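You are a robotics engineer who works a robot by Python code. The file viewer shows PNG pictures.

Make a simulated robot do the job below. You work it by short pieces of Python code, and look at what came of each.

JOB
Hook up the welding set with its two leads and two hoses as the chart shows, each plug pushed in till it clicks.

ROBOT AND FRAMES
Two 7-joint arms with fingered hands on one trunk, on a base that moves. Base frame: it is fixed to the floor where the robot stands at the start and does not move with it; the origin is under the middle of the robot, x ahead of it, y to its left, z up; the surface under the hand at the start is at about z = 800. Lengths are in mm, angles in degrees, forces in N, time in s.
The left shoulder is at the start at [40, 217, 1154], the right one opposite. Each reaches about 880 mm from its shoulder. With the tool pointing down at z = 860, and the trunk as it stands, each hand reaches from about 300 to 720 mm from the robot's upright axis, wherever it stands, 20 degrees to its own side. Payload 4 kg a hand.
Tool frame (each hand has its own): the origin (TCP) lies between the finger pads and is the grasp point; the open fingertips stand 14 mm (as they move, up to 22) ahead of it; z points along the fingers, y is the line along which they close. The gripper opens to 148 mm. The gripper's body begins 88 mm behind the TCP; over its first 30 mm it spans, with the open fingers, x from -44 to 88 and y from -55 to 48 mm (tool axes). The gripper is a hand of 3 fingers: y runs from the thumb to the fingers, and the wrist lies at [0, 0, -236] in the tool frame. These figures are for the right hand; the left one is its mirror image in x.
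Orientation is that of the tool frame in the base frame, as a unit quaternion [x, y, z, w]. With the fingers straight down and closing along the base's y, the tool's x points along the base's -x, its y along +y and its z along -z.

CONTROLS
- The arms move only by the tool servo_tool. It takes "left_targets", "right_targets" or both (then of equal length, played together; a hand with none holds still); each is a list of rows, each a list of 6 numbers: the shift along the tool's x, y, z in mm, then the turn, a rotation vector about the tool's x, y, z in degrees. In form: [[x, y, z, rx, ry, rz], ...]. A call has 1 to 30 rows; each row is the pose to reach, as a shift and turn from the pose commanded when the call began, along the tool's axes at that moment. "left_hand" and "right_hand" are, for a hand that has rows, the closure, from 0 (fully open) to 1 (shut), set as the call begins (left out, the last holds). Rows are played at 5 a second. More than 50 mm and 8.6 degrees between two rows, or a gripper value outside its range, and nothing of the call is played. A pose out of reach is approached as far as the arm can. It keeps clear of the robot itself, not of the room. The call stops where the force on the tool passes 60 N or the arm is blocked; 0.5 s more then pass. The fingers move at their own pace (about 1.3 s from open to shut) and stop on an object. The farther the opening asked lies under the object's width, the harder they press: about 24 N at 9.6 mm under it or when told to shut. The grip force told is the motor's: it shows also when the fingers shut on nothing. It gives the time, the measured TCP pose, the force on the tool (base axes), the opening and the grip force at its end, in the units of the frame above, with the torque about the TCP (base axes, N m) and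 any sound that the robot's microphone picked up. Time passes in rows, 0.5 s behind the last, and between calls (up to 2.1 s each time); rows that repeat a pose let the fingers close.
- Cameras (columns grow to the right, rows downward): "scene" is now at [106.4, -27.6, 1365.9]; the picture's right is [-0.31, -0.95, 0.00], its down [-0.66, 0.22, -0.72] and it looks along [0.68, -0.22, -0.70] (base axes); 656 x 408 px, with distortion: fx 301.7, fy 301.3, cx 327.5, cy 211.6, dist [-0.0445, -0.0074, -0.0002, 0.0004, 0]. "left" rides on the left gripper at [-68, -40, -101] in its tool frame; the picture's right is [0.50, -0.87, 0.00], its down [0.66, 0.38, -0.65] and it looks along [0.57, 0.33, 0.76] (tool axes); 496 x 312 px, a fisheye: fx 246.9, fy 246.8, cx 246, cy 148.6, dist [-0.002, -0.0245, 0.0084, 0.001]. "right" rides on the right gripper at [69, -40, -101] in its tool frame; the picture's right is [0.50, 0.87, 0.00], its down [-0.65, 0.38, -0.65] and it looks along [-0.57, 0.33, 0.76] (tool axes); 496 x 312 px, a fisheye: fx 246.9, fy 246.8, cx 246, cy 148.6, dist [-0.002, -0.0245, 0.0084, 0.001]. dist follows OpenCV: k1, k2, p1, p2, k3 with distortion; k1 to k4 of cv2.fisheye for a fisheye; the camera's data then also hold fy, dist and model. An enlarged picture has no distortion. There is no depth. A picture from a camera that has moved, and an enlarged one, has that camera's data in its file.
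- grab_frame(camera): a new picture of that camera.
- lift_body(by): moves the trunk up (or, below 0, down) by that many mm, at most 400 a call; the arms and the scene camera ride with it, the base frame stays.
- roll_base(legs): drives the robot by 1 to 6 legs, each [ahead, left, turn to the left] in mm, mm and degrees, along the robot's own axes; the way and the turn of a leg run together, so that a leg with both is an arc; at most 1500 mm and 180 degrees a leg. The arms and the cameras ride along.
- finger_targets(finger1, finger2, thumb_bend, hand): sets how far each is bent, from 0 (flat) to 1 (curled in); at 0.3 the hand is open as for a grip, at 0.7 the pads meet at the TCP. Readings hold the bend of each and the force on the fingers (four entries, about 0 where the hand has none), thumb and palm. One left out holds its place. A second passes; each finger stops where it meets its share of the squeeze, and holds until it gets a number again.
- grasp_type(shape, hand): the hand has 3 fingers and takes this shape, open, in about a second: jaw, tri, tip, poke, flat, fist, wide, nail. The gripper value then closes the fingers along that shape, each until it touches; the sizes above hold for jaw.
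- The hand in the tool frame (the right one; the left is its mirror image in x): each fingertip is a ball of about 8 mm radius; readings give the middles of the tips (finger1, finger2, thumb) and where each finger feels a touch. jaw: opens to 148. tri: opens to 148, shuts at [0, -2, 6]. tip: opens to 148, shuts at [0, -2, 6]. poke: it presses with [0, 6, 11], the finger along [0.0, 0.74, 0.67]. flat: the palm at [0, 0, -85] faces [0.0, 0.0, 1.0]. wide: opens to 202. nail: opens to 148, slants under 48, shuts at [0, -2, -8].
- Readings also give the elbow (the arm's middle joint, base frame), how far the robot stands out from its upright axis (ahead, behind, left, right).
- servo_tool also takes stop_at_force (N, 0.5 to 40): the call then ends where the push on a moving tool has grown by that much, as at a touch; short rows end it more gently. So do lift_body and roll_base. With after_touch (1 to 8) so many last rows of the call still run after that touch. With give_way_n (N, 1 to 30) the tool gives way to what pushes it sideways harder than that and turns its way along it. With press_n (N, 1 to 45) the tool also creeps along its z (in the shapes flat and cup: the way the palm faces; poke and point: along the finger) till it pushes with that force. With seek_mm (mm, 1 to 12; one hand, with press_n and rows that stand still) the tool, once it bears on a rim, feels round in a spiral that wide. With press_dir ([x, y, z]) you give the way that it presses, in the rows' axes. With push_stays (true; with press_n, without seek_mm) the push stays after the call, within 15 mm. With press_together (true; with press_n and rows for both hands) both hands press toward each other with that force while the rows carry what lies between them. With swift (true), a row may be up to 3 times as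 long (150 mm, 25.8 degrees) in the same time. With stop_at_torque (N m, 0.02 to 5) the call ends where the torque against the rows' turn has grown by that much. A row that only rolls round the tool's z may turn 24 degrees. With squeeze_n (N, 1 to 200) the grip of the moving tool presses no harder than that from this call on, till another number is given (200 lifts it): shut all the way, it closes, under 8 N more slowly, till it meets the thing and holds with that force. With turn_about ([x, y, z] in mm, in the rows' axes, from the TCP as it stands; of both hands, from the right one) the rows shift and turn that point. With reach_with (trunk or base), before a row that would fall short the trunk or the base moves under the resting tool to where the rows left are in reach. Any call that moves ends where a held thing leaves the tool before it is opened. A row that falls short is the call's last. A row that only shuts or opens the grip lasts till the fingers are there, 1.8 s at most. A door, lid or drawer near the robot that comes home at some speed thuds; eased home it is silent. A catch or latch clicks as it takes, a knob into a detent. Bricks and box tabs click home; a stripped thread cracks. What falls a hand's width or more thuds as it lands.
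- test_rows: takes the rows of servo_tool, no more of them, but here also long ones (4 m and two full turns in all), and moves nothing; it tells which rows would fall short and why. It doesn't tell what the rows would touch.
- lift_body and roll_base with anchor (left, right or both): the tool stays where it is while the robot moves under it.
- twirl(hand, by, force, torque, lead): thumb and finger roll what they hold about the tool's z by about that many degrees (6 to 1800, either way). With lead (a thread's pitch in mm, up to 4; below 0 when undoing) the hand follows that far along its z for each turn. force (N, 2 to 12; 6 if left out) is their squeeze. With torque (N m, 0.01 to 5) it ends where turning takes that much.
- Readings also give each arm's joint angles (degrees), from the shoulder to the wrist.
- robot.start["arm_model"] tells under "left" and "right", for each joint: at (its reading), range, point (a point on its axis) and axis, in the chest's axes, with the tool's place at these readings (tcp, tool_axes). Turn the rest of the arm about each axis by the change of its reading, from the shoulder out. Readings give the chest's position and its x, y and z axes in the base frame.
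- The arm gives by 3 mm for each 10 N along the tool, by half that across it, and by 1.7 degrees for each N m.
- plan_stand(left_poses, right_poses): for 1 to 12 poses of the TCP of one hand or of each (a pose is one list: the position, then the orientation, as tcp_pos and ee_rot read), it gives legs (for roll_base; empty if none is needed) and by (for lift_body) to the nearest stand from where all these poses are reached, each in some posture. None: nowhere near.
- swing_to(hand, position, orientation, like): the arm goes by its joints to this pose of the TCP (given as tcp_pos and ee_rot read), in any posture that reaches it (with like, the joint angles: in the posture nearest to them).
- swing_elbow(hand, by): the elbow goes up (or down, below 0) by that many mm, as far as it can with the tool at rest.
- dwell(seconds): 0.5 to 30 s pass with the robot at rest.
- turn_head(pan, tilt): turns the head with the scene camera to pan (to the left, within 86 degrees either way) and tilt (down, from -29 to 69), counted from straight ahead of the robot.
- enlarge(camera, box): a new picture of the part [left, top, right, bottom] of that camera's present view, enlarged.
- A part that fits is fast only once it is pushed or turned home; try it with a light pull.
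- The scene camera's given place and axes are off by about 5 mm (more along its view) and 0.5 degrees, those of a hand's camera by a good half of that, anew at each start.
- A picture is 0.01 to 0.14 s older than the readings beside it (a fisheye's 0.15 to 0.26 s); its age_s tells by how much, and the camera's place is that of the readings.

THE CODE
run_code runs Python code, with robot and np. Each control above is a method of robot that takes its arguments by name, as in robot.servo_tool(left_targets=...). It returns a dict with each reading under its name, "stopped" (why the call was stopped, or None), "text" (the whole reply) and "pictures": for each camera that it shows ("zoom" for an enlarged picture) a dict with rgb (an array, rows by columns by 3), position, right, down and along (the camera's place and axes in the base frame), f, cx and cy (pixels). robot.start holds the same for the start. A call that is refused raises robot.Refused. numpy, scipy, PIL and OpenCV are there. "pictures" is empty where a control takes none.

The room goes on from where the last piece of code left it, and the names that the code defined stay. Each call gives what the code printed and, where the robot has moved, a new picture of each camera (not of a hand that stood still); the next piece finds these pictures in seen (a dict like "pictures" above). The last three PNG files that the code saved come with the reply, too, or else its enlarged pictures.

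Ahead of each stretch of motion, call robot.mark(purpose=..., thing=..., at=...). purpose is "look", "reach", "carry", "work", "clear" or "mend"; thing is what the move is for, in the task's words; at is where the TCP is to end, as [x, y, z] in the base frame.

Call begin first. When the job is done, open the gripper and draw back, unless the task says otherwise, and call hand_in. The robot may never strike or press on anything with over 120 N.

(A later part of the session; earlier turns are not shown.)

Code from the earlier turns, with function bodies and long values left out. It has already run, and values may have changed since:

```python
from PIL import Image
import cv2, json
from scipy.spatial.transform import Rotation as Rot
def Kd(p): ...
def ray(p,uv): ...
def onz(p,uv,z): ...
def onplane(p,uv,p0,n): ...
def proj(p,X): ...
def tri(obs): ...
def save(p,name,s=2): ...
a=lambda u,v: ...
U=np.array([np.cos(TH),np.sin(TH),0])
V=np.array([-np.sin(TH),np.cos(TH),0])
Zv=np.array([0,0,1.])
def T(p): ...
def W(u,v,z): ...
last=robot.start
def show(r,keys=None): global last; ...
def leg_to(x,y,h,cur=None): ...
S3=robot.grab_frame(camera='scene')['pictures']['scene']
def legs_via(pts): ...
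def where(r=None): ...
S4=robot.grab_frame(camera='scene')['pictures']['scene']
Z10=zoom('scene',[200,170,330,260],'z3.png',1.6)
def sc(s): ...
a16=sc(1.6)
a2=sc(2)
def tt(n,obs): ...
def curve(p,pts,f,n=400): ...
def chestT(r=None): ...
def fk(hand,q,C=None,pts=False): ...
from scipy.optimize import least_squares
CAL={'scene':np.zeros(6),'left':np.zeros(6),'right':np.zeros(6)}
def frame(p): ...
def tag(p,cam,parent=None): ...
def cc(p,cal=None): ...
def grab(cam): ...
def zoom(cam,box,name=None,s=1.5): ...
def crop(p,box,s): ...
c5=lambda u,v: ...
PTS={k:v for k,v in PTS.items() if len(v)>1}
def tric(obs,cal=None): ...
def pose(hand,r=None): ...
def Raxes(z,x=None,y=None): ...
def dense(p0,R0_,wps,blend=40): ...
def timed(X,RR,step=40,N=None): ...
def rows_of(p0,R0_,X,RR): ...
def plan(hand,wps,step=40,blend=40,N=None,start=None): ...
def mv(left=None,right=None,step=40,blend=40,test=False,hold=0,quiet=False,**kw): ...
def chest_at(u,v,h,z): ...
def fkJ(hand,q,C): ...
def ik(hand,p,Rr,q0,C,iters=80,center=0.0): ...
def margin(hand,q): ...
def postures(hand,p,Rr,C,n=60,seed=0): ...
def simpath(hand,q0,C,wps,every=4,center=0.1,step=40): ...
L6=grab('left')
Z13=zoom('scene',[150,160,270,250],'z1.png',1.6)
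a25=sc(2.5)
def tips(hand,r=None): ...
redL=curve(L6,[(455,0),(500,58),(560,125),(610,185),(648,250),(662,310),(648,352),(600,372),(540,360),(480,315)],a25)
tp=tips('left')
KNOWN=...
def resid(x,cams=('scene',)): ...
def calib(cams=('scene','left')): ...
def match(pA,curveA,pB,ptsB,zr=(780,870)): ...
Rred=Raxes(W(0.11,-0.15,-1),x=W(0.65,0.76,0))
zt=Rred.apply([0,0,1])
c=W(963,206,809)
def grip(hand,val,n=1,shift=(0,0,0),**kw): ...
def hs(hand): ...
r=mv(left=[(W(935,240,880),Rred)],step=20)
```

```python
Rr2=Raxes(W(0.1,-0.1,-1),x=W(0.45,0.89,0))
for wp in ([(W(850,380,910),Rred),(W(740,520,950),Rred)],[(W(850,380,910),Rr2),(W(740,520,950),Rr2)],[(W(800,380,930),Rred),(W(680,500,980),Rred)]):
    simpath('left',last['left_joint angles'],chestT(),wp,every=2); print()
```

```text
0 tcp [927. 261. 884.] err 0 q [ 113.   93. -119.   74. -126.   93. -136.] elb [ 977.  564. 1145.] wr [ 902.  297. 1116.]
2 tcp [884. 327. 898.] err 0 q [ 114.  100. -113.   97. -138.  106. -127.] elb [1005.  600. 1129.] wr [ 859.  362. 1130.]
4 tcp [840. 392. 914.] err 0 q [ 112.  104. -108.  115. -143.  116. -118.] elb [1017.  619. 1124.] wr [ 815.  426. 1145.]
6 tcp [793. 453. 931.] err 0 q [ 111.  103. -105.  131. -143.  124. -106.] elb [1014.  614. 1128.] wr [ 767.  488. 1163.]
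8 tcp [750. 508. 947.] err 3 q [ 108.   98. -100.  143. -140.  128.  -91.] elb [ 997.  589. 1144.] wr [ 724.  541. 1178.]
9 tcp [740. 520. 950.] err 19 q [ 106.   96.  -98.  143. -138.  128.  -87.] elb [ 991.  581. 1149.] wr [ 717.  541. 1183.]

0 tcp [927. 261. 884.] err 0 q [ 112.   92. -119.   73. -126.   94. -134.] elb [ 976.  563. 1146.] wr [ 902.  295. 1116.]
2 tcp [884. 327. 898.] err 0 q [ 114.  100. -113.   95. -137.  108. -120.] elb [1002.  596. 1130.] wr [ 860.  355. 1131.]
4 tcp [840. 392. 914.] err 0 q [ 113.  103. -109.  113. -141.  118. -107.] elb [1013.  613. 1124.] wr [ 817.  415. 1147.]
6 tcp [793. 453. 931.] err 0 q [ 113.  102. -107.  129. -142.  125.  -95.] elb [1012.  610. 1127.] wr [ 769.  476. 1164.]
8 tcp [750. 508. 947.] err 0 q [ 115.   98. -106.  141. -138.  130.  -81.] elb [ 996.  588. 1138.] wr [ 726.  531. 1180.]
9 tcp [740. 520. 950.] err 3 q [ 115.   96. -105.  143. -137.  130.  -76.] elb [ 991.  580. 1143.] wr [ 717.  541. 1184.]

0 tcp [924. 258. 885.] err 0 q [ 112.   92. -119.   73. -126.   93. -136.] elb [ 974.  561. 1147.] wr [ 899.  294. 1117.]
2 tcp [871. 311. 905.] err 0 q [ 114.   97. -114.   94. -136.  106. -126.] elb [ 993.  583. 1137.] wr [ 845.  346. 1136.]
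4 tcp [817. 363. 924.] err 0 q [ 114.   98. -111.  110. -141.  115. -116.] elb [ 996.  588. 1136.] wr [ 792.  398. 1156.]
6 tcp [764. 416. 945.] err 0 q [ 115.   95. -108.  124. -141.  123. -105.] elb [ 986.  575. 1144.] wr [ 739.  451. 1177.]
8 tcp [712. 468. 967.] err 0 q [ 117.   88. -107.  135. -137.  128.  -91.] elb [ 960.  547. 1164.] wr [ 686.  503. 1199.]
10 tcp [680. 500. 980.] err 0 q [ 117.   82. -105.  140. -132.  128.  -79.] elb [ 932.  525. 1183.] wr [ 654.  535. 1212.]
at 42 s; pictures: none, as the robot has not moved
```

```python
def Rt(az,tilt,yaw):
    # tool z leans by tilt toward azimuth az (table frame, deg); tool -x points to azimuth yaw
    a_,t_,y_=np.radians([az,tilt,yaw])
    z=W(np.sin(t_)*np.cos(a_),np.sin(t_)*np.sin(a_),-np.cos(t_))
    R0_=Raxes([0,0,-1],x=-W(np.cos(y_),np.sin(y_),0)); ax=np.cross([0,0,-1],z)
    return Rot.from_rotvec(ax/max(np.linalg.norm(ax),1e-9)*t_)*R0_
wp=[(W(850,290,980),Rt(-70,20,-125)),(W(760,350,1150),Rt(-85,32,-120)),(W(690,440,1315),Rt(-90,40,-115))]
wp2=[(W(700,560,1315),Rt(-90,35,-115)),(W(600,570,1200),Rt(-100,25,-115)),(W(440,570,960),Rt(-110,10,-110)),(W(320,570,830),Rt(-110,0,-100))]
q=simpath('left',last['left_joint angles'],chestT(),wp,every=2); print()
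q=simpath('left',q,chestT(),wp2,every=2)
mv(left=wp+wp2,test=True);
```

```text
0 tcp [925. 251. 894.] err 0 q [ 113.   92. -118.   73. -127.   94. -135.] elb [ 974.  561. 1148.] wr [ 900.  293. 1125.]
2 tcp [876. 277. 951.] err 0 q [ 118.   96. -110.   92. -142.  108. -125.] elb [ 990.  580. 1140.] wr [ 849.  341. 1176.]
4 tcp [ 833.  301. 1012.] err 0 q [ 119.   96. -101.  105. -150.  121. -120.] elb [ 991.  580. 1144.] wr [ 809.  387. 1231.]
6 tcp [ 798.  325. 1079.] err 0 q [ 121.   94.  -92.  113. -157.  135. -121.] elb [ 982.  570. 1158.] wr [ 780.  429. 1289.]
8 tcp [ 763.  350. 1146.] err 8 q [ 146.   88. -107.  117. -163.  150. -123.] elb [ 965.  553. 1185.] wr [ 752.  472. 1347.]
10 tcp [ 734.  383. 1211.] err 0 q [ 163.   79. -117.  119. -162.  157. -119.] elb [ 951.  553. 1240.] wr [ 728.  518. 1404.]
12 tcp [ 707.  419. 1276.] err 20 q [ 169.   69. -120.  117. -152.  155. -110.] elb [ 931.  564. 1303.] wr [ 695.  554. 1452.]
14 tcp [ 690.  440. 1315.] err 33 q [ 169.   63. -117.  114. -149.  156. -107.] elb [ 914.  571. 1337.] wr [ 675.  574. 1481.]

0 tcp [ 686.  451. 1296.] err 29 q [ 169.   62. -119.  116. -146.  157. -105.] elb [ 911.  572. 1340.] wr [ 665.  576. 1472.]
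2 tcp [ 696.  528. 1309.] err 91 q [ 169.   60. -118.  122. -139.  163. -103.] elb [ 904.  576. 1353.] wr [ 648.  610. 1460.]
4 tcp [ 659.  564. 1267.] err 0 q [ 166.   59. -100.  128. -127.  162.  -82.] elb [ 898.  576. 1359.] wr [ 666.  684. 1470.]
6 tcp [ 608.  569. 1208.] err 0 q [ 143.   58.  -83.  135. -119.  150.  -58.] elb [ 846.  525. 1334.] wr [ 623.  670. 1421.]
8 tcp [ 563.  570. 1144.] err 0 q [ 128.   54.  -80.  139. -117.  138.  -40.] elb [ 797.  491. 1305.] wr [ 579.  655. 1364.]
10 tcp [ 520.  570. 1079.] err 0 q [ 114.   49.  -81.  140. -121.  130.  -28.] elb [ 751.  466. 1265.] wr [ 535.  639. 1304.]
12 tcp [ 476.  570. 1014.] err 0 q [ 103.   45.  -84.  137. -128.  124.  -22.] elb [ 711.  452. 1219.] wr [ 491.  622. 1244.]
14 tcp [431. 570. 951.] err 0 q [  93.   40.  -87.  130. -133.  117.  -19.] elb [ 673.  448. 1171.] wr [ 443.  606. 1184.]
16 tcp [378. 570. 893.] err 0 q [  85.   33.  -89.  117. -136.  112.  -17.] elb [ 630.  456. 1128.] wr [ 384.  589. 1128.]
18 tcp [331. 570. 841.] err 0 q [  79.   26.  -89.  103. -135.  107.  -17.] elb [ 591.  471. 1091.] wr [ 332.  573. 1077.]
19 tcp [320. 570. 830.] err 0 q [  78.   24.  -89.  100. -135.  106.  -18.] elb [ 582.  476. 1083.] wr [ 320.  570. 1066.]
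33 rows; left hand would fall short: row 26, 27, 28, 29, 30 (row 26: joint 1, 2 at its end (1 is at the shoulder); short by 16.0 mm and 1.0 degrees; another posture of the arm reaches the last pose; with reach_with the robot looks for a place from which the rows are in reach)
left fingertips at the last pose, as now bent (base frame): [[477.0, 442.0, 827.0], [481.0, 447.0, 826.0], [468.0, 451.0, 826.0]]
at 42 s; pictures: scene
```

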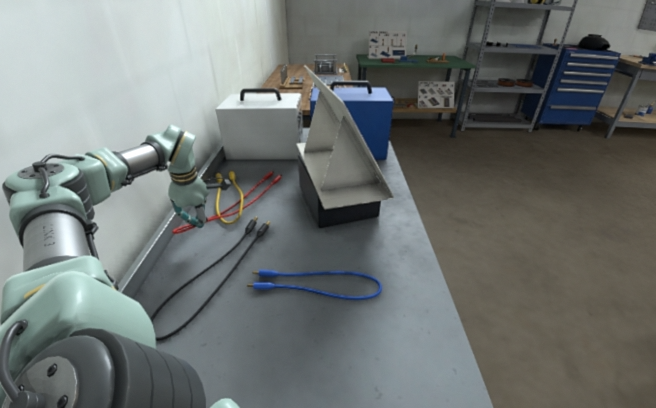

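```python
wp=[(W(860,250,980),Rt(-75,28,-120)),(W(780,270,1150),Rt(-85,50,-110)),(W(690,340,1315),Rt(-95,68,-105))]
wp2=[(W(620,480,1315),Rt(-115,65,-125)),(W(560,560,1230),Rt(-130,50,-140)),(W(430,580,980),Rt(-150,20,-150)),(W(320,580,830),Rt(-160,0,-150))]
q=simpath('left',last['left_joint angles'],chestT(),wp,every=2); print()
q=simpath('left',q,chestT(),wp2,every=2)
mv(left=wp+wp2,test=True);
```

```text
0 tcp [926. 246. 895.] err 0 q [ 113.   92. -118.   73. -127.   92. -134.] elb [ 974.  561. 1148.] wr [ 901.  292. 1125.]
2 tcp [880. 249. 955.] err 0 q [ 118.   96. -111.   91. -141.   99. -117.] elb [ 990.  580. 1140.] wr [ 854.  338. 1171.]
4 tcp [ 842.  255. 1019.] err 0 q [ 120.   97. -104.  103. -151.  106. -108.] elb [ 993.  583. 1140.] wr [ 817.  380. 1217.]
6 tcp [ 810.  263. 1087.] err 0 q [ 122.   96.  -97.  111. -157.  113. -102.] elb [ 989.  578. 1148.] wr [ 791.  418. 1263.]
8 tcp [ 778.  274. 1153.] err 1 q [ 116.   92.  -84.  117. -163.  119.  -97.] elb [ 978.  566. 1164.] wr [ 764.  454. 1305.]
10 tcp [ 744.  298. 1216.] err 27 q [ 134.   88.  -93.  122. -163.  127.  -95.] elb [ 964.  553. 1183.] wr [ 744.  496. 1345.]
12 tcp [ 710.  324. 1278.] err 20 q [ 154.   82. -108.  125. -163.  129.  -88.] elb [ 952.  548. 1223.] wr [ 723.  535. 1382.]
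14 tcp [ 690.  340. 1315.] err 13 q [ 158.   77. -109.  125. -163.  129.  -83.] elb [ 943.  549. 1250.] wr [ 709.  558. 1403.]

0 tcp [ 678.  361. 1309.] err 0 q [ 158.   77. -106.  128. -161.  130.  -83.] elb [ 942.  549. 1252.] wr [ 710.  574. 1405.]
2 tcp [ 643.  433. 1313.] err 0 q [ 158.   75.  -96.  135. -150.  133.  -80.] elb [ 936.  551. 1270.] wr [ 711.  636. 1411.]
4 tcp [ 606.  499. 1295.] err 0 q [ 152.   70.  -83.  141. -136.  132.  -73.] elb [ 918.  545. 1290.] wr [ 704.  681. 1407.]
6 tcp [ 569.  546. 1242.] err 16 q [ 136.   65.  -67.  143. -125.  132.  -66.] elb [ 877.  518. 1292.] wr [ 682.  688. 1397.]
8 tcp [ 532.  564. 1176.] err 44 q [ 124.   61.  -66.  143. -122.  125.  -56.] elb [ 836.  493. 1279.] wr [ 635.  663. 1372.]
10 tcp [ 495.  570. 1105.] err 50 q [ 113.   56.  -72.  143. -127.  118.  -50.] elb [ 793.  469. 1250.] wr [ 579.  636. 1319.]
12 tcp [ 458.  576. 1034.] err 24 q [ 101.   51.  -78.  143. -132.  113.  -49.] elb [ 748.  453. 1211.] wr [ 532.  626. 1251.]
14 tcp [419. 580. 965.] err 0 q [  92.   44.  -84.  137. -135.  108.  -51.] elb [ 702.  447. 1169.] wr [ 481.  617. 1190.]
16 tcp [372. 580. 901.] err 0 q [  87.   35.  -90.  122. -135.  105.  -55.] elb [ 643.  453. 1135.] wr [ 405.  599. 1133.]
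18 tcp [329. 580. 843.] err 0 q [  82.   26.  -93.  105. -132.  102.  -61.] elb [ 589.  470. 1104.] wr [ 336.  584. 1078.]
19 tcp [320. 580. 830.] err 0 q [  81.   24.  -94.  101. -131.  102.  -63.] elb [ 577.  475. 1097.] wr [ 320.  580. 1066.]
33 rows; left hand would fall short: row 18, 19, 20, 21, 22, 23, 24, 25, 26, 27, 28, 29, 30 (row 18: joint 4 at its end (1 is at the shoulder); short by 10.0 mm and 1.0 degrees; another posture of the arm reaches the last pose; with reach_with the robot looks for a place from which the rows are in reach)
left fingertips at the last pose, as now bent (base frame): [[476.0, 452.0, 827.0], [483.0, 453.0, 826.0], [477.0, 465.0, 826.0]]
at 42 s; pictures: scene
```

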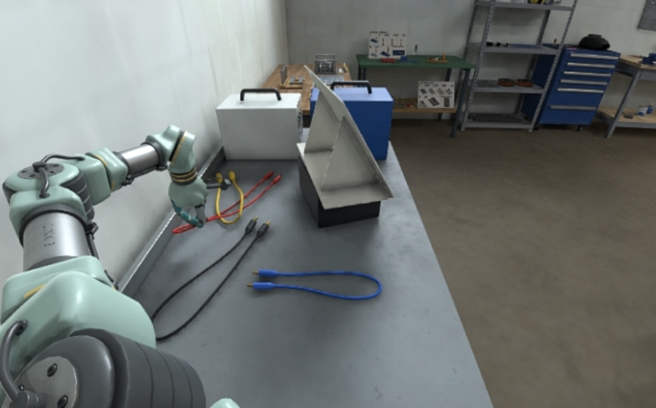

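```python
wp=[(W(830,215,960),Rt(-75,25,-122)),(W(760,240,1130),Rt(-85,48,-112)),(W(720,290,1250),Rt(-92,62,-107))]
q=simpath('left',last['left_joint angles'],chestT(),wp,every=2); print()
r=mv(left=wp,step=26); hs('left')
S7=grab('scene'); Z15=zoom('scene',[170,40,390,290],'z1.png',1.6)
```

```text
0 tcp [922. 241. 892.] err 0 q [ 112.   90. -119.   71. -124.   90. -134.] elb [ 967.  554. 1151.] wr [ 898.  285. 1122.]
2 tcp [861. 224. 937.] err 0 q [ 116.   90. -115.   83. -134.   92. -117.] elb [ 964.  551. 1156.] wr [ 837.  303. 1158.]
4 tcp [815. 221. 997.] err 0 q [ 120.   90. -111.   94. -143.   98. -105.] elb [ 965.  552. 1160.] wr [ 793.  336. 1202.]
6 tcp [ 785.  231. 1069.] err 0 q [ 125.   90. -106.  104. -153.  105.  -98.] elb [ 968.  555. 1164.] wr [ 768.  380. 1251.]
8 tcp [ 757.  245. 1140.] err 0 q [ 129.   88. -102.  112. -160.  113.  -93.] elb [ 963.  550. 1174.] wr [ 745.  423. 1295.]
10 tcp [ 734.  273. 1209.] err 6 q [ 143.   86. -107.  118. -163.  119.  -90.] elb [ 959.  549. 1191.] wr [ 734.  471. 1337.]
12 tcp [ 720.  290. 1250.] err 15 q [ 148.   84. -107.  121. -163.  121.  -88.] elb [ 955.  547. 1206.] wr [ 727.  498. 1361.]

{'time_s': 44.9, 'stopped': 'stopped in row 12 (left hand): the held thing left the tool; the commanded pose is now the measured one', 'robot x, y, heading': [839.5, 769.0, -147.7], 'left_tcp_pos': [816.6, -16.2, 1067.8], 'left_contact_force': [1.2, 0.2, 0.1], 'left_grip_width': 0.9, 'right_tcp_pos': [317.9, 757.2, 1143.9], 'right_contact_force': [-0.5, -0.7, 0.4], 'right_grip_width': 147.7}
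   > left joints allow a turn about the tool's z of: [70.0, -270.0]
   > stopped in row 12 (left hand): the held thing left the tool; the commanded pose is now the measured one
left at [ 783.7  230.1 1067.8] err [  63.7  -59.9 -182.2] deg 26.9 elbow [ 973.3  557.8 1161.5] q [119.0, 90.5, -100.1, 104.5, -153.1, 106.3, -99.4]
   left w 0.9 F 24.3 bend [0.73, 0.73, 0.69] ff [0.0, 0.0, 0.1, 0.0, 0.1, 0.1] tips [[-3.5, -2.5, 1.7], [-2.2, 6.0, 2.9], [0.0, -6.5, 4.7]] force [1.1 0.6 0.1] tq [0.0, 0.0, -0.01]
at 45 s; pictures: scene, left, z1.png
```

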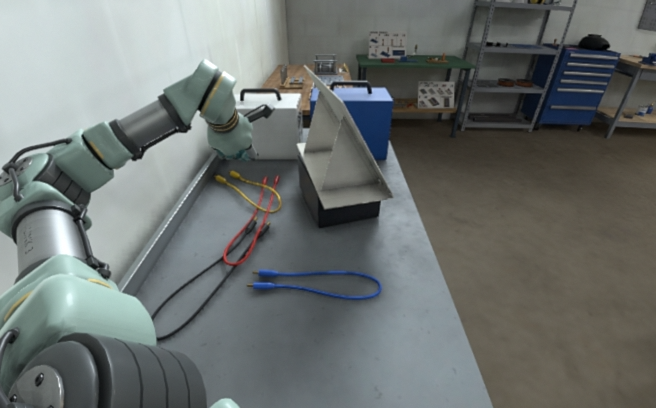

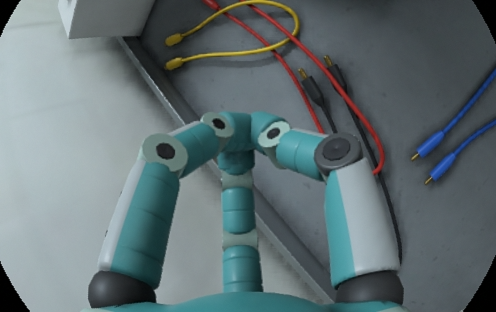

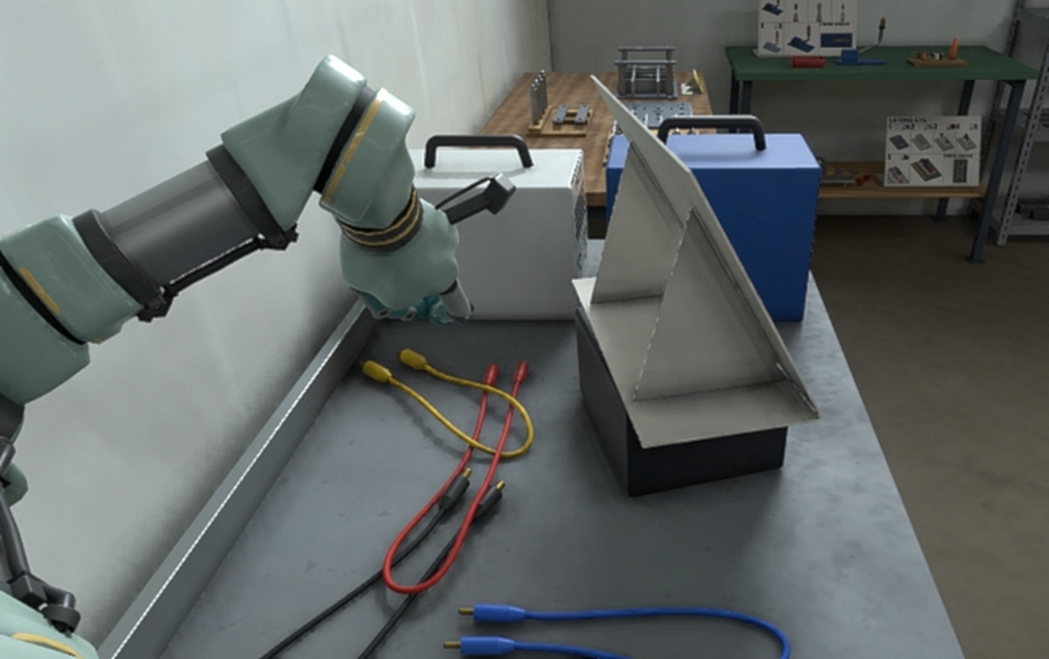

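```python
L7=grab('left')
Z16=zoom('scene',[200,160,310,280],'z1.png',2)
Z17=zoom('left',[250,0,470,230],'z2.png',2)
Z18=zoom('left',[150,0,330,110],'z3.png',2)
print(Z16['rgb'].shape,Z17['rgb'].shape,Z18['rgb'].shape)
```

```text
(412, 656, 3) (496, 496, 3) (496, 496, 3)
at 45 s; pictures: z1.png, z2.png, z3.png
```

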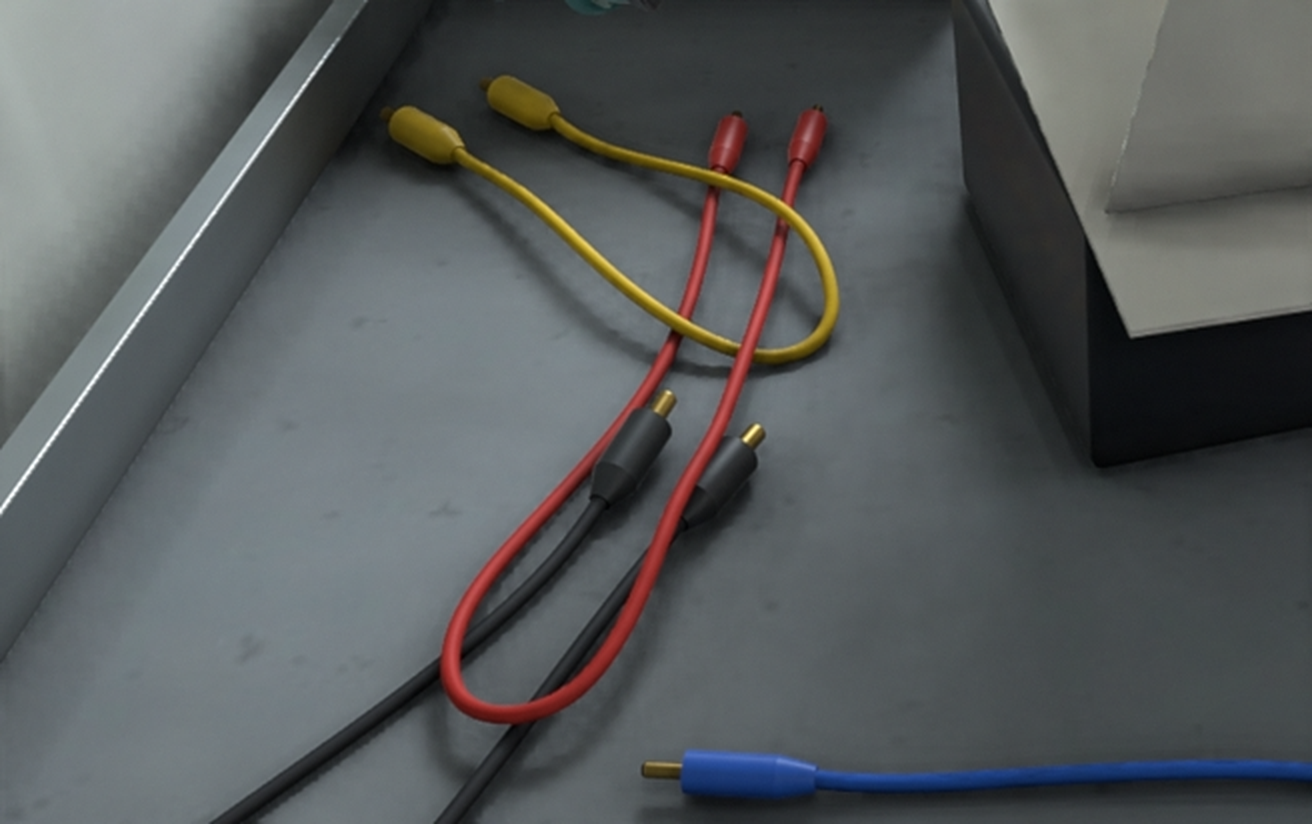

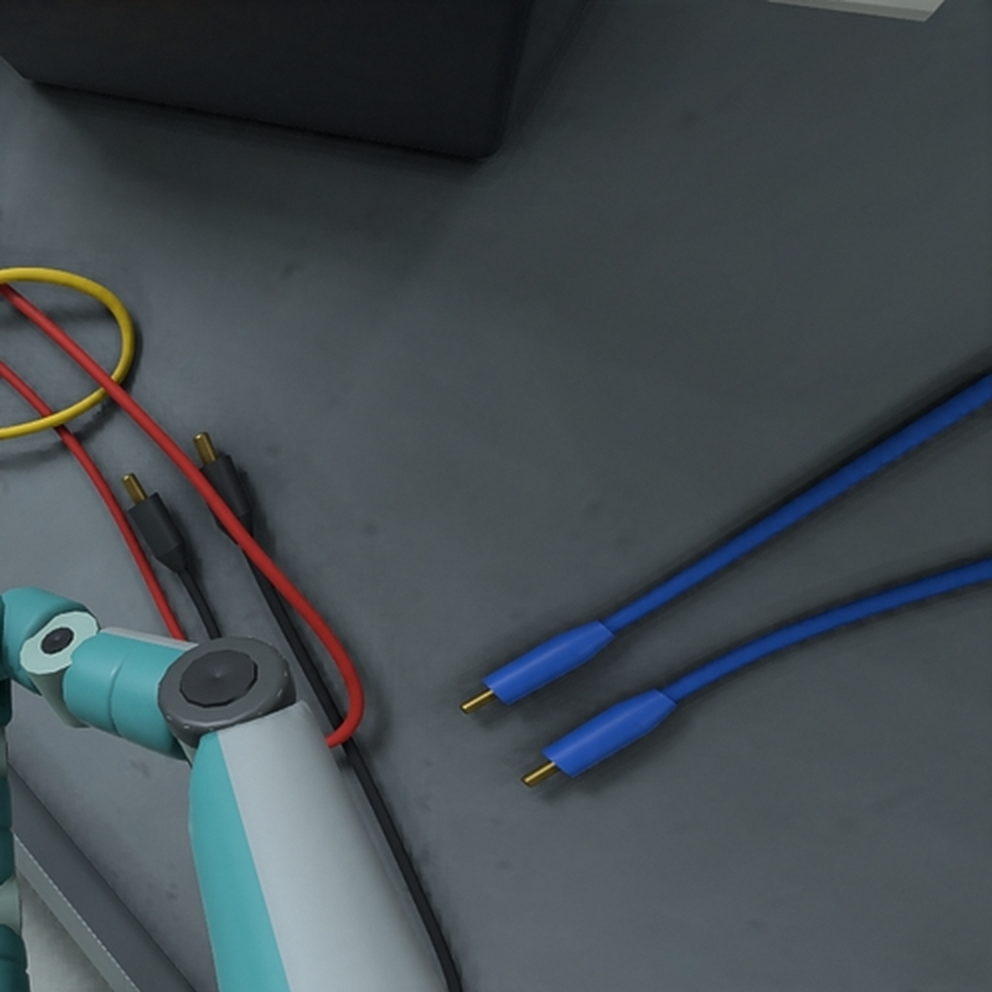

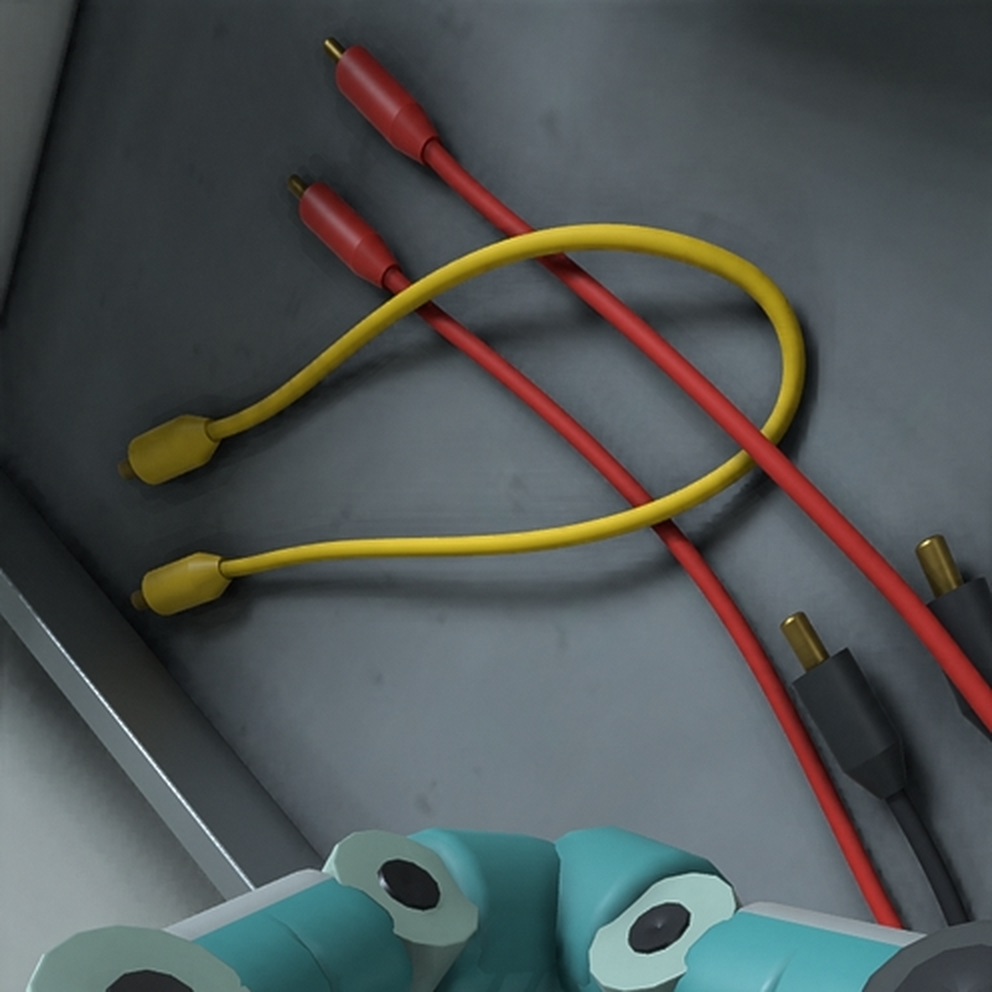

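```python
PTS['blue tip2']+= [(Z17,a2(463,709)),(Z16,a2(642,770))]
PTS['blue tip1']+= [(Z17,a2(525,782))]
PTS['blue back2']+=[(Z17,a2(609,629)),(Z16,a2(815,778))]
PTS['blue back1']+=[(Z17,a2(671,698))]
PTS['b tip1']=[(Z16,a2(668,396)),(Z17,a2(128,479)),(Z18,a2(793,621))]
PTS['b tip2']=[(Z16,a2(758,430)),(Z17,a2(201,437)),(Z18,a2(930,543))]
PTS['b back1']=[(Z16,a2(600,501)),(Z17,a2(180,569)),(Z18,a2(895,793))]
PTS['r back1']=[(Z16,a2(718,168)),(Z18,a2(392,278))]
PTS['r back2']=[(Z16,a2(798,162)),(Z18,a2(431,150))]
PTS['y back1']=[(Z16,a2(458,153)),(Z18,a2(223,569))]
PTS['y back2']=[(Z16,a2(554,120)),(Z18,a2(211,431))]
calib()
for k in ['blue tip1','blue tip2','blue back1','blue back2','b tip1','b tip2','b back1','r back1','r back2','y back1','y back2']:
    X,e=tric(PTS[k]); print(k,T(X),e)
rc=curve(Z17,[(10,292),(110,385),(210,497),(290,598),(335,655),(354,700),(348,730),(330,742)],a2)
match(Z17,rc,Z16,[a2(*q) for q in [(765,300),(735,385),(700,460),(665,530),(635,600),(600,665),(560,698),(520,713),(480,709)]])
bc=curve(Z17,[(255,565),(300,655),(355,770),(410,880),(452,985)],a2)
match(Z17,bc,Z16,[a2(*q) for q in [(630,575),(590,632),(548,690),(500,750),(450,815)]])
yc=curve(Z18,[(230,425),(300,385),(400,305),(500,253),(600,236),(700,250),(770,295),(793,360),(775,430),(720,482),(640,515),(520,542),(350,549),(240,567)],a2)
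match(Z18,yc,Z16,[a2(*q) for q in [(650,162),(750,189),(800,225),(825,270),(831,310),(810,348),(770,356),(700,335),(620,282),(540,208)]])
```

```text
scene [-1.01, 1.59, 0.43, 0.32, -0.43, -0.52]
left [1.06, -3.98, -8.36, 0.23, -0.09, -0.57]
cost 67.10044199217847
blue tip1 [765.8 406.4 814.2] [0.3, 0.4, 0.2]
blue tip2 [762.9 362.8 812.5] [0.3, 0.4, 0.1, 0.1]
blue back1 [702.4 400.  809.9] [0.4, 0.7, 1.0]
blue back2 [699.3 362.5 810.3] [0.5, 0.9, 1.0, 0.1]
b tip1 [799.3 156.1 827.5] [0.1, 0.3, 0.3]
b tip2 [758.1 169.8 820. ] [1.0, 0.6, 0.4]
b back1 [816.8 214.3 814.9] [0.0, 0.6, 0.6]
r back1 [815.3 -30.2 834.1] [0.1, 0.1]
r back2 [776.7 -38.8 833.3] [1.3, 1.3]
y back1 [958.9 -53.9 825.1] [2.2, 2.2]
y back2 [915.  -83.7 829.6] [1.8, 1.8]
[382. 150.] [array([773.9,  66.9, 818.8])]
[367. 192.] [array([772.6, 141.8, 823.6])]
[350. 230.] [array([775.2, 200.4, 827.3])]
[332. 265.] [array([779.8, 245.7, 826.8])]
[317. 300.] [array([783.8, 282.9, 822.3])]
[300. 332.] [array([789.6, 316.3, 819.2])]
[280. 349.] [array([799.8, 334.9, 819.9])]
[260. 356.] [array([812.7, 342.9, 819.6])]
[240. 354.] []
[315. 287.] [array([791. , 264.2, 818.5])]
[295. 316.] [array([800.9, 291.9, 812.9])]
[274. 345.] [array([810.8, 319.6, 808.2])]
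[250. 375.] [array([820.6, 350.3, 807.3])]
[225. 407.] [array([830.1, 380.8, 805.6])]
[325.  81.] [array([854.9, -44.1, 828.7])]
[375.  94.] [array([791.6,   1.1, 841. ])]
[400. 112.] [array([759.7,  37.5, 843.3])]
[412. 135.] [array([740.7,  77.9, 844.2])]
[415. 155.] [array([744.5,  59.7, 808.5])]
[405. 174.] [array([748.5,  93. , 809.7])]
[385. 178.] [array([764.1, 107.5, 815.1])]
[350. 167.] [array([797.4, 101.6, 822.1])]
[310. 141.] [array([843.4,  66. , 827. ])]
[270. 104.] [array([900.6,   1.6, 827.8])]
at 45 s; pictures: none, as the robot has not moved
```

```python
for k in ['r back1','r back2','y back1','y back2','b tip1','b tip2','b back1']: PTS.pop(k)
for k in ['blue tip1','blue tip2','blue back1','blue back2']: PTS[k]=[o for o in PTS[k] if o[0] is not Z17]
calib()
def topview(p,z,u0,u1,v0,v1,s=3,name=None,marks=(),grid=50):
    # up in the picture is +u, left is +v
    uu,vv=np.meshgrid(np.arange(u1,u0,-1/s),np.arange(v1,v0,-1/s),indexing='ij')
    X=uu[...,None]*U+vv[...,None]*V+z*Zv; px=proj(cc(p),X.reshape(-1,3)).reshape(*uu.shape,2).astype(np.float32)
    im=cv2.remap(p['rgb'],px[...,0],px[...,1],cv2.INTER_CUBIC).copy(); ov=im.copy()
    for u in range(int(np.ceil(u0/grid))*grid,int(u1),grid): y=int((u1-u)*s); cv2.line(ov,(0,y),(im.shape[1],y),(255,255,255),1); cv2.putText(im,str(u),(2,y-2),0,.45,(0,255,0),1); cv2.putText(ov,str(u),(2,y-2),0,.45,(0,255,0),1)
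    for v in range(int(np.ceil(v0/grid))*grid,int(v1),grid): x=int((v1-v)*s); cv2.line(ov,(x,0),(x,im.shape[0]),(255,255,255),1); cv2.putText(im,str(v),(x+2,12),0,.45,(0,255,0),1); cv2.putText(ov,str(v),(x+2,12),0,.45,(0,255,0),1)
    im=cv2.addWeighted(im,.75,ov,.25,0)
    for (u,v,rad) in marks: cv2.circle(im,(int((v1-v)*s),int((u1-u)*s)),int(rad*s),(0,255,255),1)
    if name: Image.fromarray(im).save(name)
    return im
Z19=zoom('scene',[195,215,295,300],None)
A=topview(Z19,807,720,940,200,460,3); B=topview(Z19,820,720,940,200,460,3)
Image.fromarray(np.hstack([A,B])).save('z1.png')
topview(S7,807,250,1060,-320,760,1.1,'z2.png',grid=100);
```

```text
scene [0.33, 1.0, 0.05, 0.29, -0.52, -0.53]
left [2.08, -0.04, -2.19, 0.49, -0.69, 0.11]
cost 40.861744181272776
at 45 s; pictures: z1.png, z2.png
```

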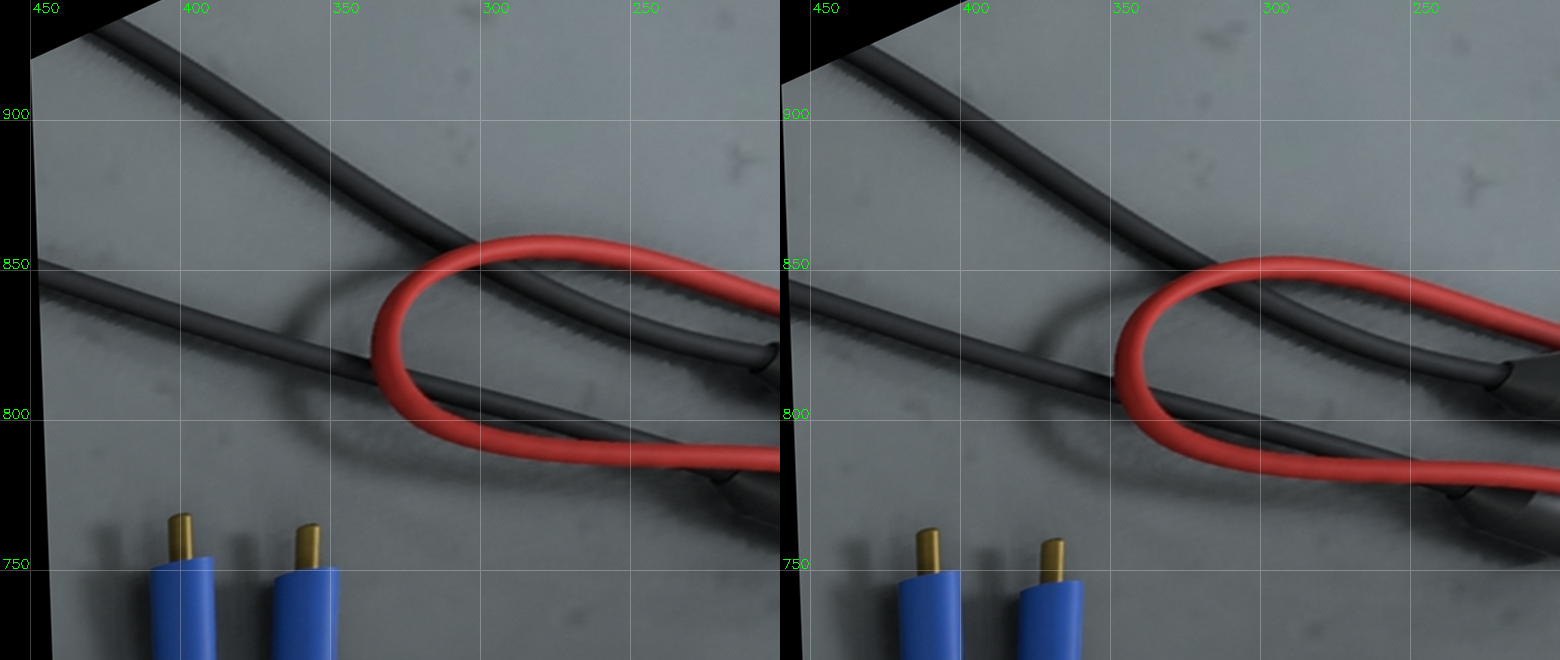

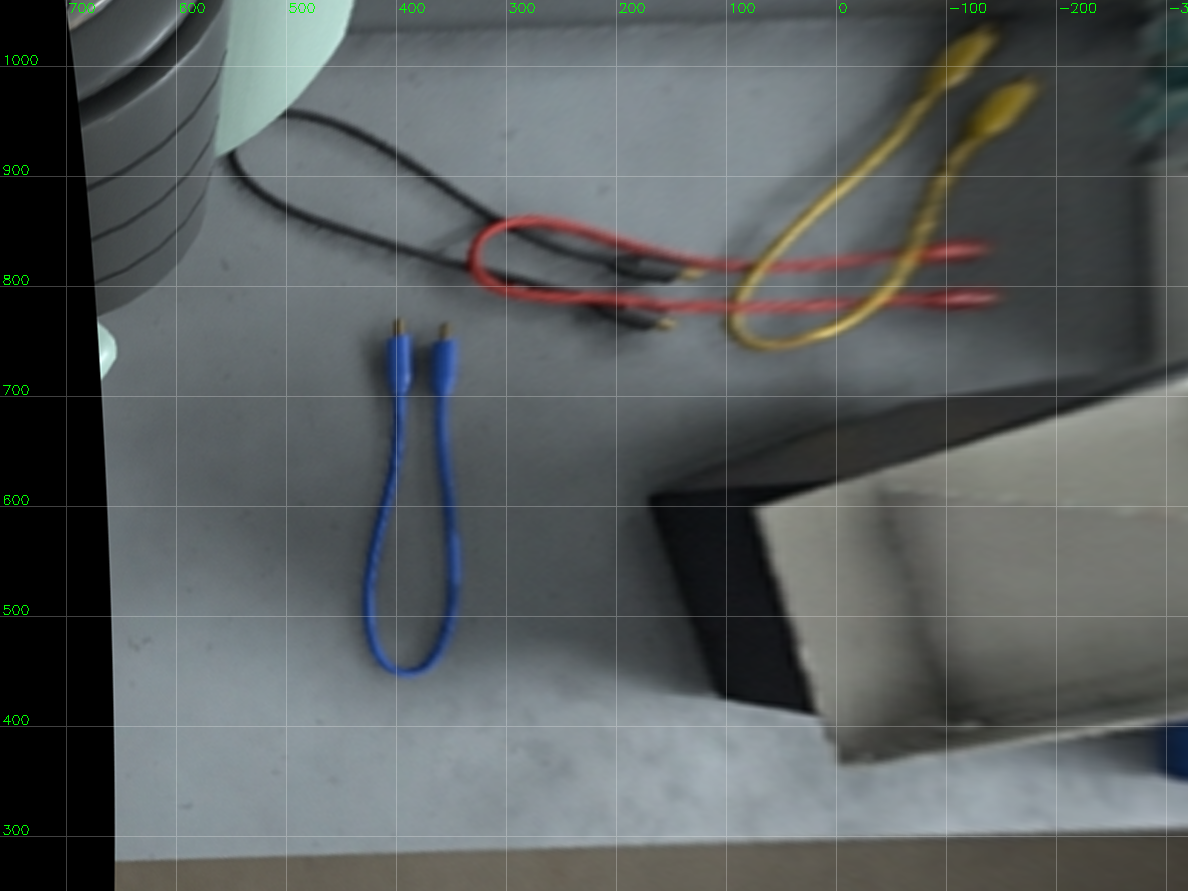

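```python
Rh=Raxes([0,0,-1],y=W(np.cos(np.radians(64)),np.sin(np.radians(64)),0)); yh=Rh.apply([0,1,0])
cred=W(838,337,0); g=cred+yh*15
C=chest_at(495,985,-128,1153)
q=simpath('left',last['left_joint angles'],C,[(g+Zv*880,Rh),(g+Zv*816,Rh)],every=3); print()
def Ry(az,tilt):
    # tool y horizontal-ish toward azimuth az, tool z leaning toward -y by tilt
    return Raxes([0,0,-1],y=W(np.cos(np.radians(az)),np.sin(np.radians(az)),0))*Rot.from_euler('x',tilt,degrees=True)
print(T(Ry(64,30).apply([0,0,1])*100))
wp=[(W(815,350,930),Ry(68,8)),(W(770,340,1130),Ry(78,42)),(W(720,350,1310),Ry(85,62))]
q=simpath('left',q,C,wp,every=3); print()
wp2=[(W(640,480,1310),Ry(90,48)),(W(560,540,1200),Ry(100,22)),(W(430,615,990),Ry(125,0)),(W(305,690,830),Ry(148,0))]
q=simpath('left',q,C,wp2,every=2)
```

```text
0 tcp [ 750.  247. 1063.] err 0 q [ 119.   91. -100.  105. -154.  108.  -96.] elb [ 914.  574. 1161.] wr [ 722.  390. 1248.]
3 tcp [ 774.  273. 1017.] err 0 q [ 116.   92. -103.  103. -153.  114.  -79.] elb [ 918.  578. 1156.] wr [ 730.  382. 1221.]
6 tcp [798. 299. 970.] err 0 q [ 113.   93. -105.   99. -148.  115.  -62.] elb [ 924.  586. 1149.] wr [ 754.  368. 1192.]
9 tcp [822. 326. 924.] err 0 q [ 112.   96. -109.   94. -138.  112.  -46.] elb [ 933.  597. 1141.] wr [ 794.  356. 1156.]
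12 tcp [844. 350. 862.] err 0 q [ 112.   98. -118.   87. -124.  101.  -31.] elb [ 941.  610. 1130.] wr [ 843.  350. 1097.]
14 tcp [845. 350. 816.] err 0 q [ 109.   97. -126.   84. -116.   87.  -25.] elb [ 936.  602. 1131.] wr [ 845.  350. 1052.]

[-21.9 -44.9 -86.6]
0 tcp [840. 350. 834.] err 0 q [ 109.   98. -121.   87. -119.   91.  -25.] elb [ 941.  609. 1130.] wr [ 842.  355. 1070.]
3 tcp [812. 349. 942.] err 0 q [ 113.  103. -103.   99. -131.  110.  -23.] elb [ 956.  633. 1126.] wr [ 827.  390. 1174.]
6 tcp [ 788.  344. 1051.] err 0 q [ 118.  106.  -89.  111. -139.  115.  -14.] elb [ 963.  647. 1120.] wr [ 816.  453. 1258.]
9 tcp [ 762.  342. 1160.] err 0 q [ 121.  102.  -76.  119. -146.  120.   -6.] elb [ 955.  630. 1135.] wr [ 793.  506. 1326.]
12 tcp [ 732.  348. 1267.] err 0 q [ 120.   91.  -62.  120. -161.  135.   -8.] elb [ 923.  586. 1176.] wr [ 755.  544. 1395.]
14 tcp [ 720.  350. 1310.] err 19 q [ 149.   86.  -88.  119. -163.  138.   -8.] elb [ 910.  574. 1201.] wr [ 738.  557. 1421.]

0 tcp [ 703.  372. 1304.] err 12 q [ 156.   84.  -94.  121. -163.  145.   -8.] elb [ 907.  574. 1215.] wr [ 725.  571. 1427.]
2 tcp [ 664.  439. 1308.] err 30 q [ 169.   73. -111.  125. -161.  159.    0.] elb [ 888.  581. 1283.] wr [ 660.  609. 1443.]
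4 tcp [ 621.  494. 1284.] err 21 q [ 169.   63. -113.  127. -142.  157.   22.] elb [ 858.  589. 1340.] wr [ 607.  640. 1452.]
6 tcp [ 580.  525. 1227.] err 0 q [ 154.   59. -101.  128. -131.  156.   42.] elb [ 818.  559. 1342.] wr [ 566.  636. 1434.]
8 tcp [ 539.  552. 1166.] err 0 q [ 135.   56.  -89.  132. -120.  148.   68.] elb [ 770.  516. 1316.] wr [ 524.  625. 1390.]
10 tcp [ 500.  574. 1104.] err 0 q [ 118.   52.  -81.  136. -115.  138.   93.] elb [ 722.  483. 1275.] wr [ 487.  621. 1334.]
12 tcp [ 461.  597. 1041.] err 0 q [ 103.   48.  -77.  137. -116.  130.  112.] elb [ 679.  461. 1222.] wr [ 454.  618. 1275.]
14 tcp [421. 621. 979.] err 0 q [  91.   42.  -77.  137. -122.  123.  128.] elb [ 637.  452. 1167.] wr [ 420.  622. 1215.]
16 tcp [376. 647. 921.] err 0 q [  83.   33.  -81.  134. -132.  121.  143.] elb [ 580.  459. 1120.] wr [ 376.  647. 1157.]
18 tcp [332. 674. 864.] err 0 q [  76.   24.  -85.  128. -142.  120.  153.] elb [ 530.  479. 1072.] wr [ 332.  674. 1100.]
20 tcp [305. 690. 830.] err 0 q [  71.   19.  -87.  122. -147.  119.  158.] elb [ 506.  497. 1043.] wr [ 305.  690. 1066.]
at 45 s; pictures: none, as the robot has not moved
```

```python
robot.mark(purpose='mend',thing='red water hose',at=list(g+Zv*816))
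r=robot.roll_base(legs=legs_via([(495,983,-128)])); show(r); print(where())
r=mv(left=[(g+W(-8,-8,905),Rh),(g+Zv*865,Rh)],left_hand=0.6,step=36)
r=robot.finger_targets(finger1=0.665,finger2=0.665,thumb_bend=0.54,hand='left'); show(r); hs('left')
L8=grab('left'); Z20=zoom('scene',[200,200,330,300],'z1.png',1.6)
def draw(p,pts,name,s=2,rad=8,col=(255,255,0)):
    q=cc(p); im=np.array(Image.fromarray(p['rgb']).resize((int(p['rgb'].shape[1]*s),int(p['rgb'].shape[0]*s)),Image.LANCZOS))
    for X in pts:
        uv=(proj(q,X)[0]+.5)*s-.5; d=np.linalg.norm(X-q['position'])
        cv2.circle(im,tuple(int(round(c)) for c in uv),max(1,int(rad*p['f']*s/d)),col,1,cv2.LINE_AA)
    Image.fromarray(im).save(name)
tp=tips('left'); low=tp.copy(); low[:,2]=810
draw(L8,list(low)+[cred+Zv*820],'z2.png',2.5); draw(Z20,list(low)+list(tp),'z1.png',1.6)
```

```text
{'time_s': 46.8, 'stopped': None, 'robot x, y, heading': [769.3, 784.3, -146.1], 'left_tcp_pos': [775.2, 2.6, 1067.1], 'left_contact_force': [-0.4, -0.1, 0.7], 'left_grip_width': 0.9, 'right_tcp_pos': [248.6, 756.4, 1143.5], 'right_contact_force': [0.6, 0.7, 0.6], 'right_grip_width': 147.7}
(array([497.9, 979.3]), -128.6)
{'time_s': 50.5, 'stopped': None, 'robot x, y, heading': [769.3, 784.3, -146.1], 'left_tcp_pos': [914.1, 79.6, 865.1], 'left_contact_force': [-0.4, -0.1, 1.2], 'left_grip_width': 58.6, 'right_tcp_pos': [248.8, 756.6, 1144.8], 'right_contact_force': [0.4, 0.1, 0.5], 'right_grip_width': 147.7}
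   > left joints allow a turn about the tool's z of: [140.0, -220.0]
left at [847.9 350.8 865.1] err [3.3 0.3 0.1] deg 0.3 elbow [ 950.8  618.2 1123.2] q [113.0, 100.7, -116.6, 87.6, -126.4, 103.6, -32.3]
{'time_s': 51.5, 'stopped': None, 'robot x, y, heading': [769.3, 784.3, -146.1], 'left_tcp_pos': [913.9, 79.6, 865.2], 'left_contact_force': [0.3, -0.9, -0.1], 'left_grip_width': 33.0, 'right_tcp_pos': [248.9, 756.6, 1144.9], 'right_contact_force': [0.6, 0.2, -0.2], 'right_grip_width': 147.7}
   left w 33.0 F 0.1 bend [0.65, 0.65, 0.54] ff [0.0, 0.0, 0.1, 0.1, 0.0, 0.0] tips [[-14.2, 8.0, 6.1], [14.8, 8.5, 6.2], [0.3, -38.1, 6.0]] force [ 0.6 -0.8 -0.1] tq [0.01, -0.02, 0.03]
at 52 s; pictures: scene, right, left, z2.png, z1.png
```

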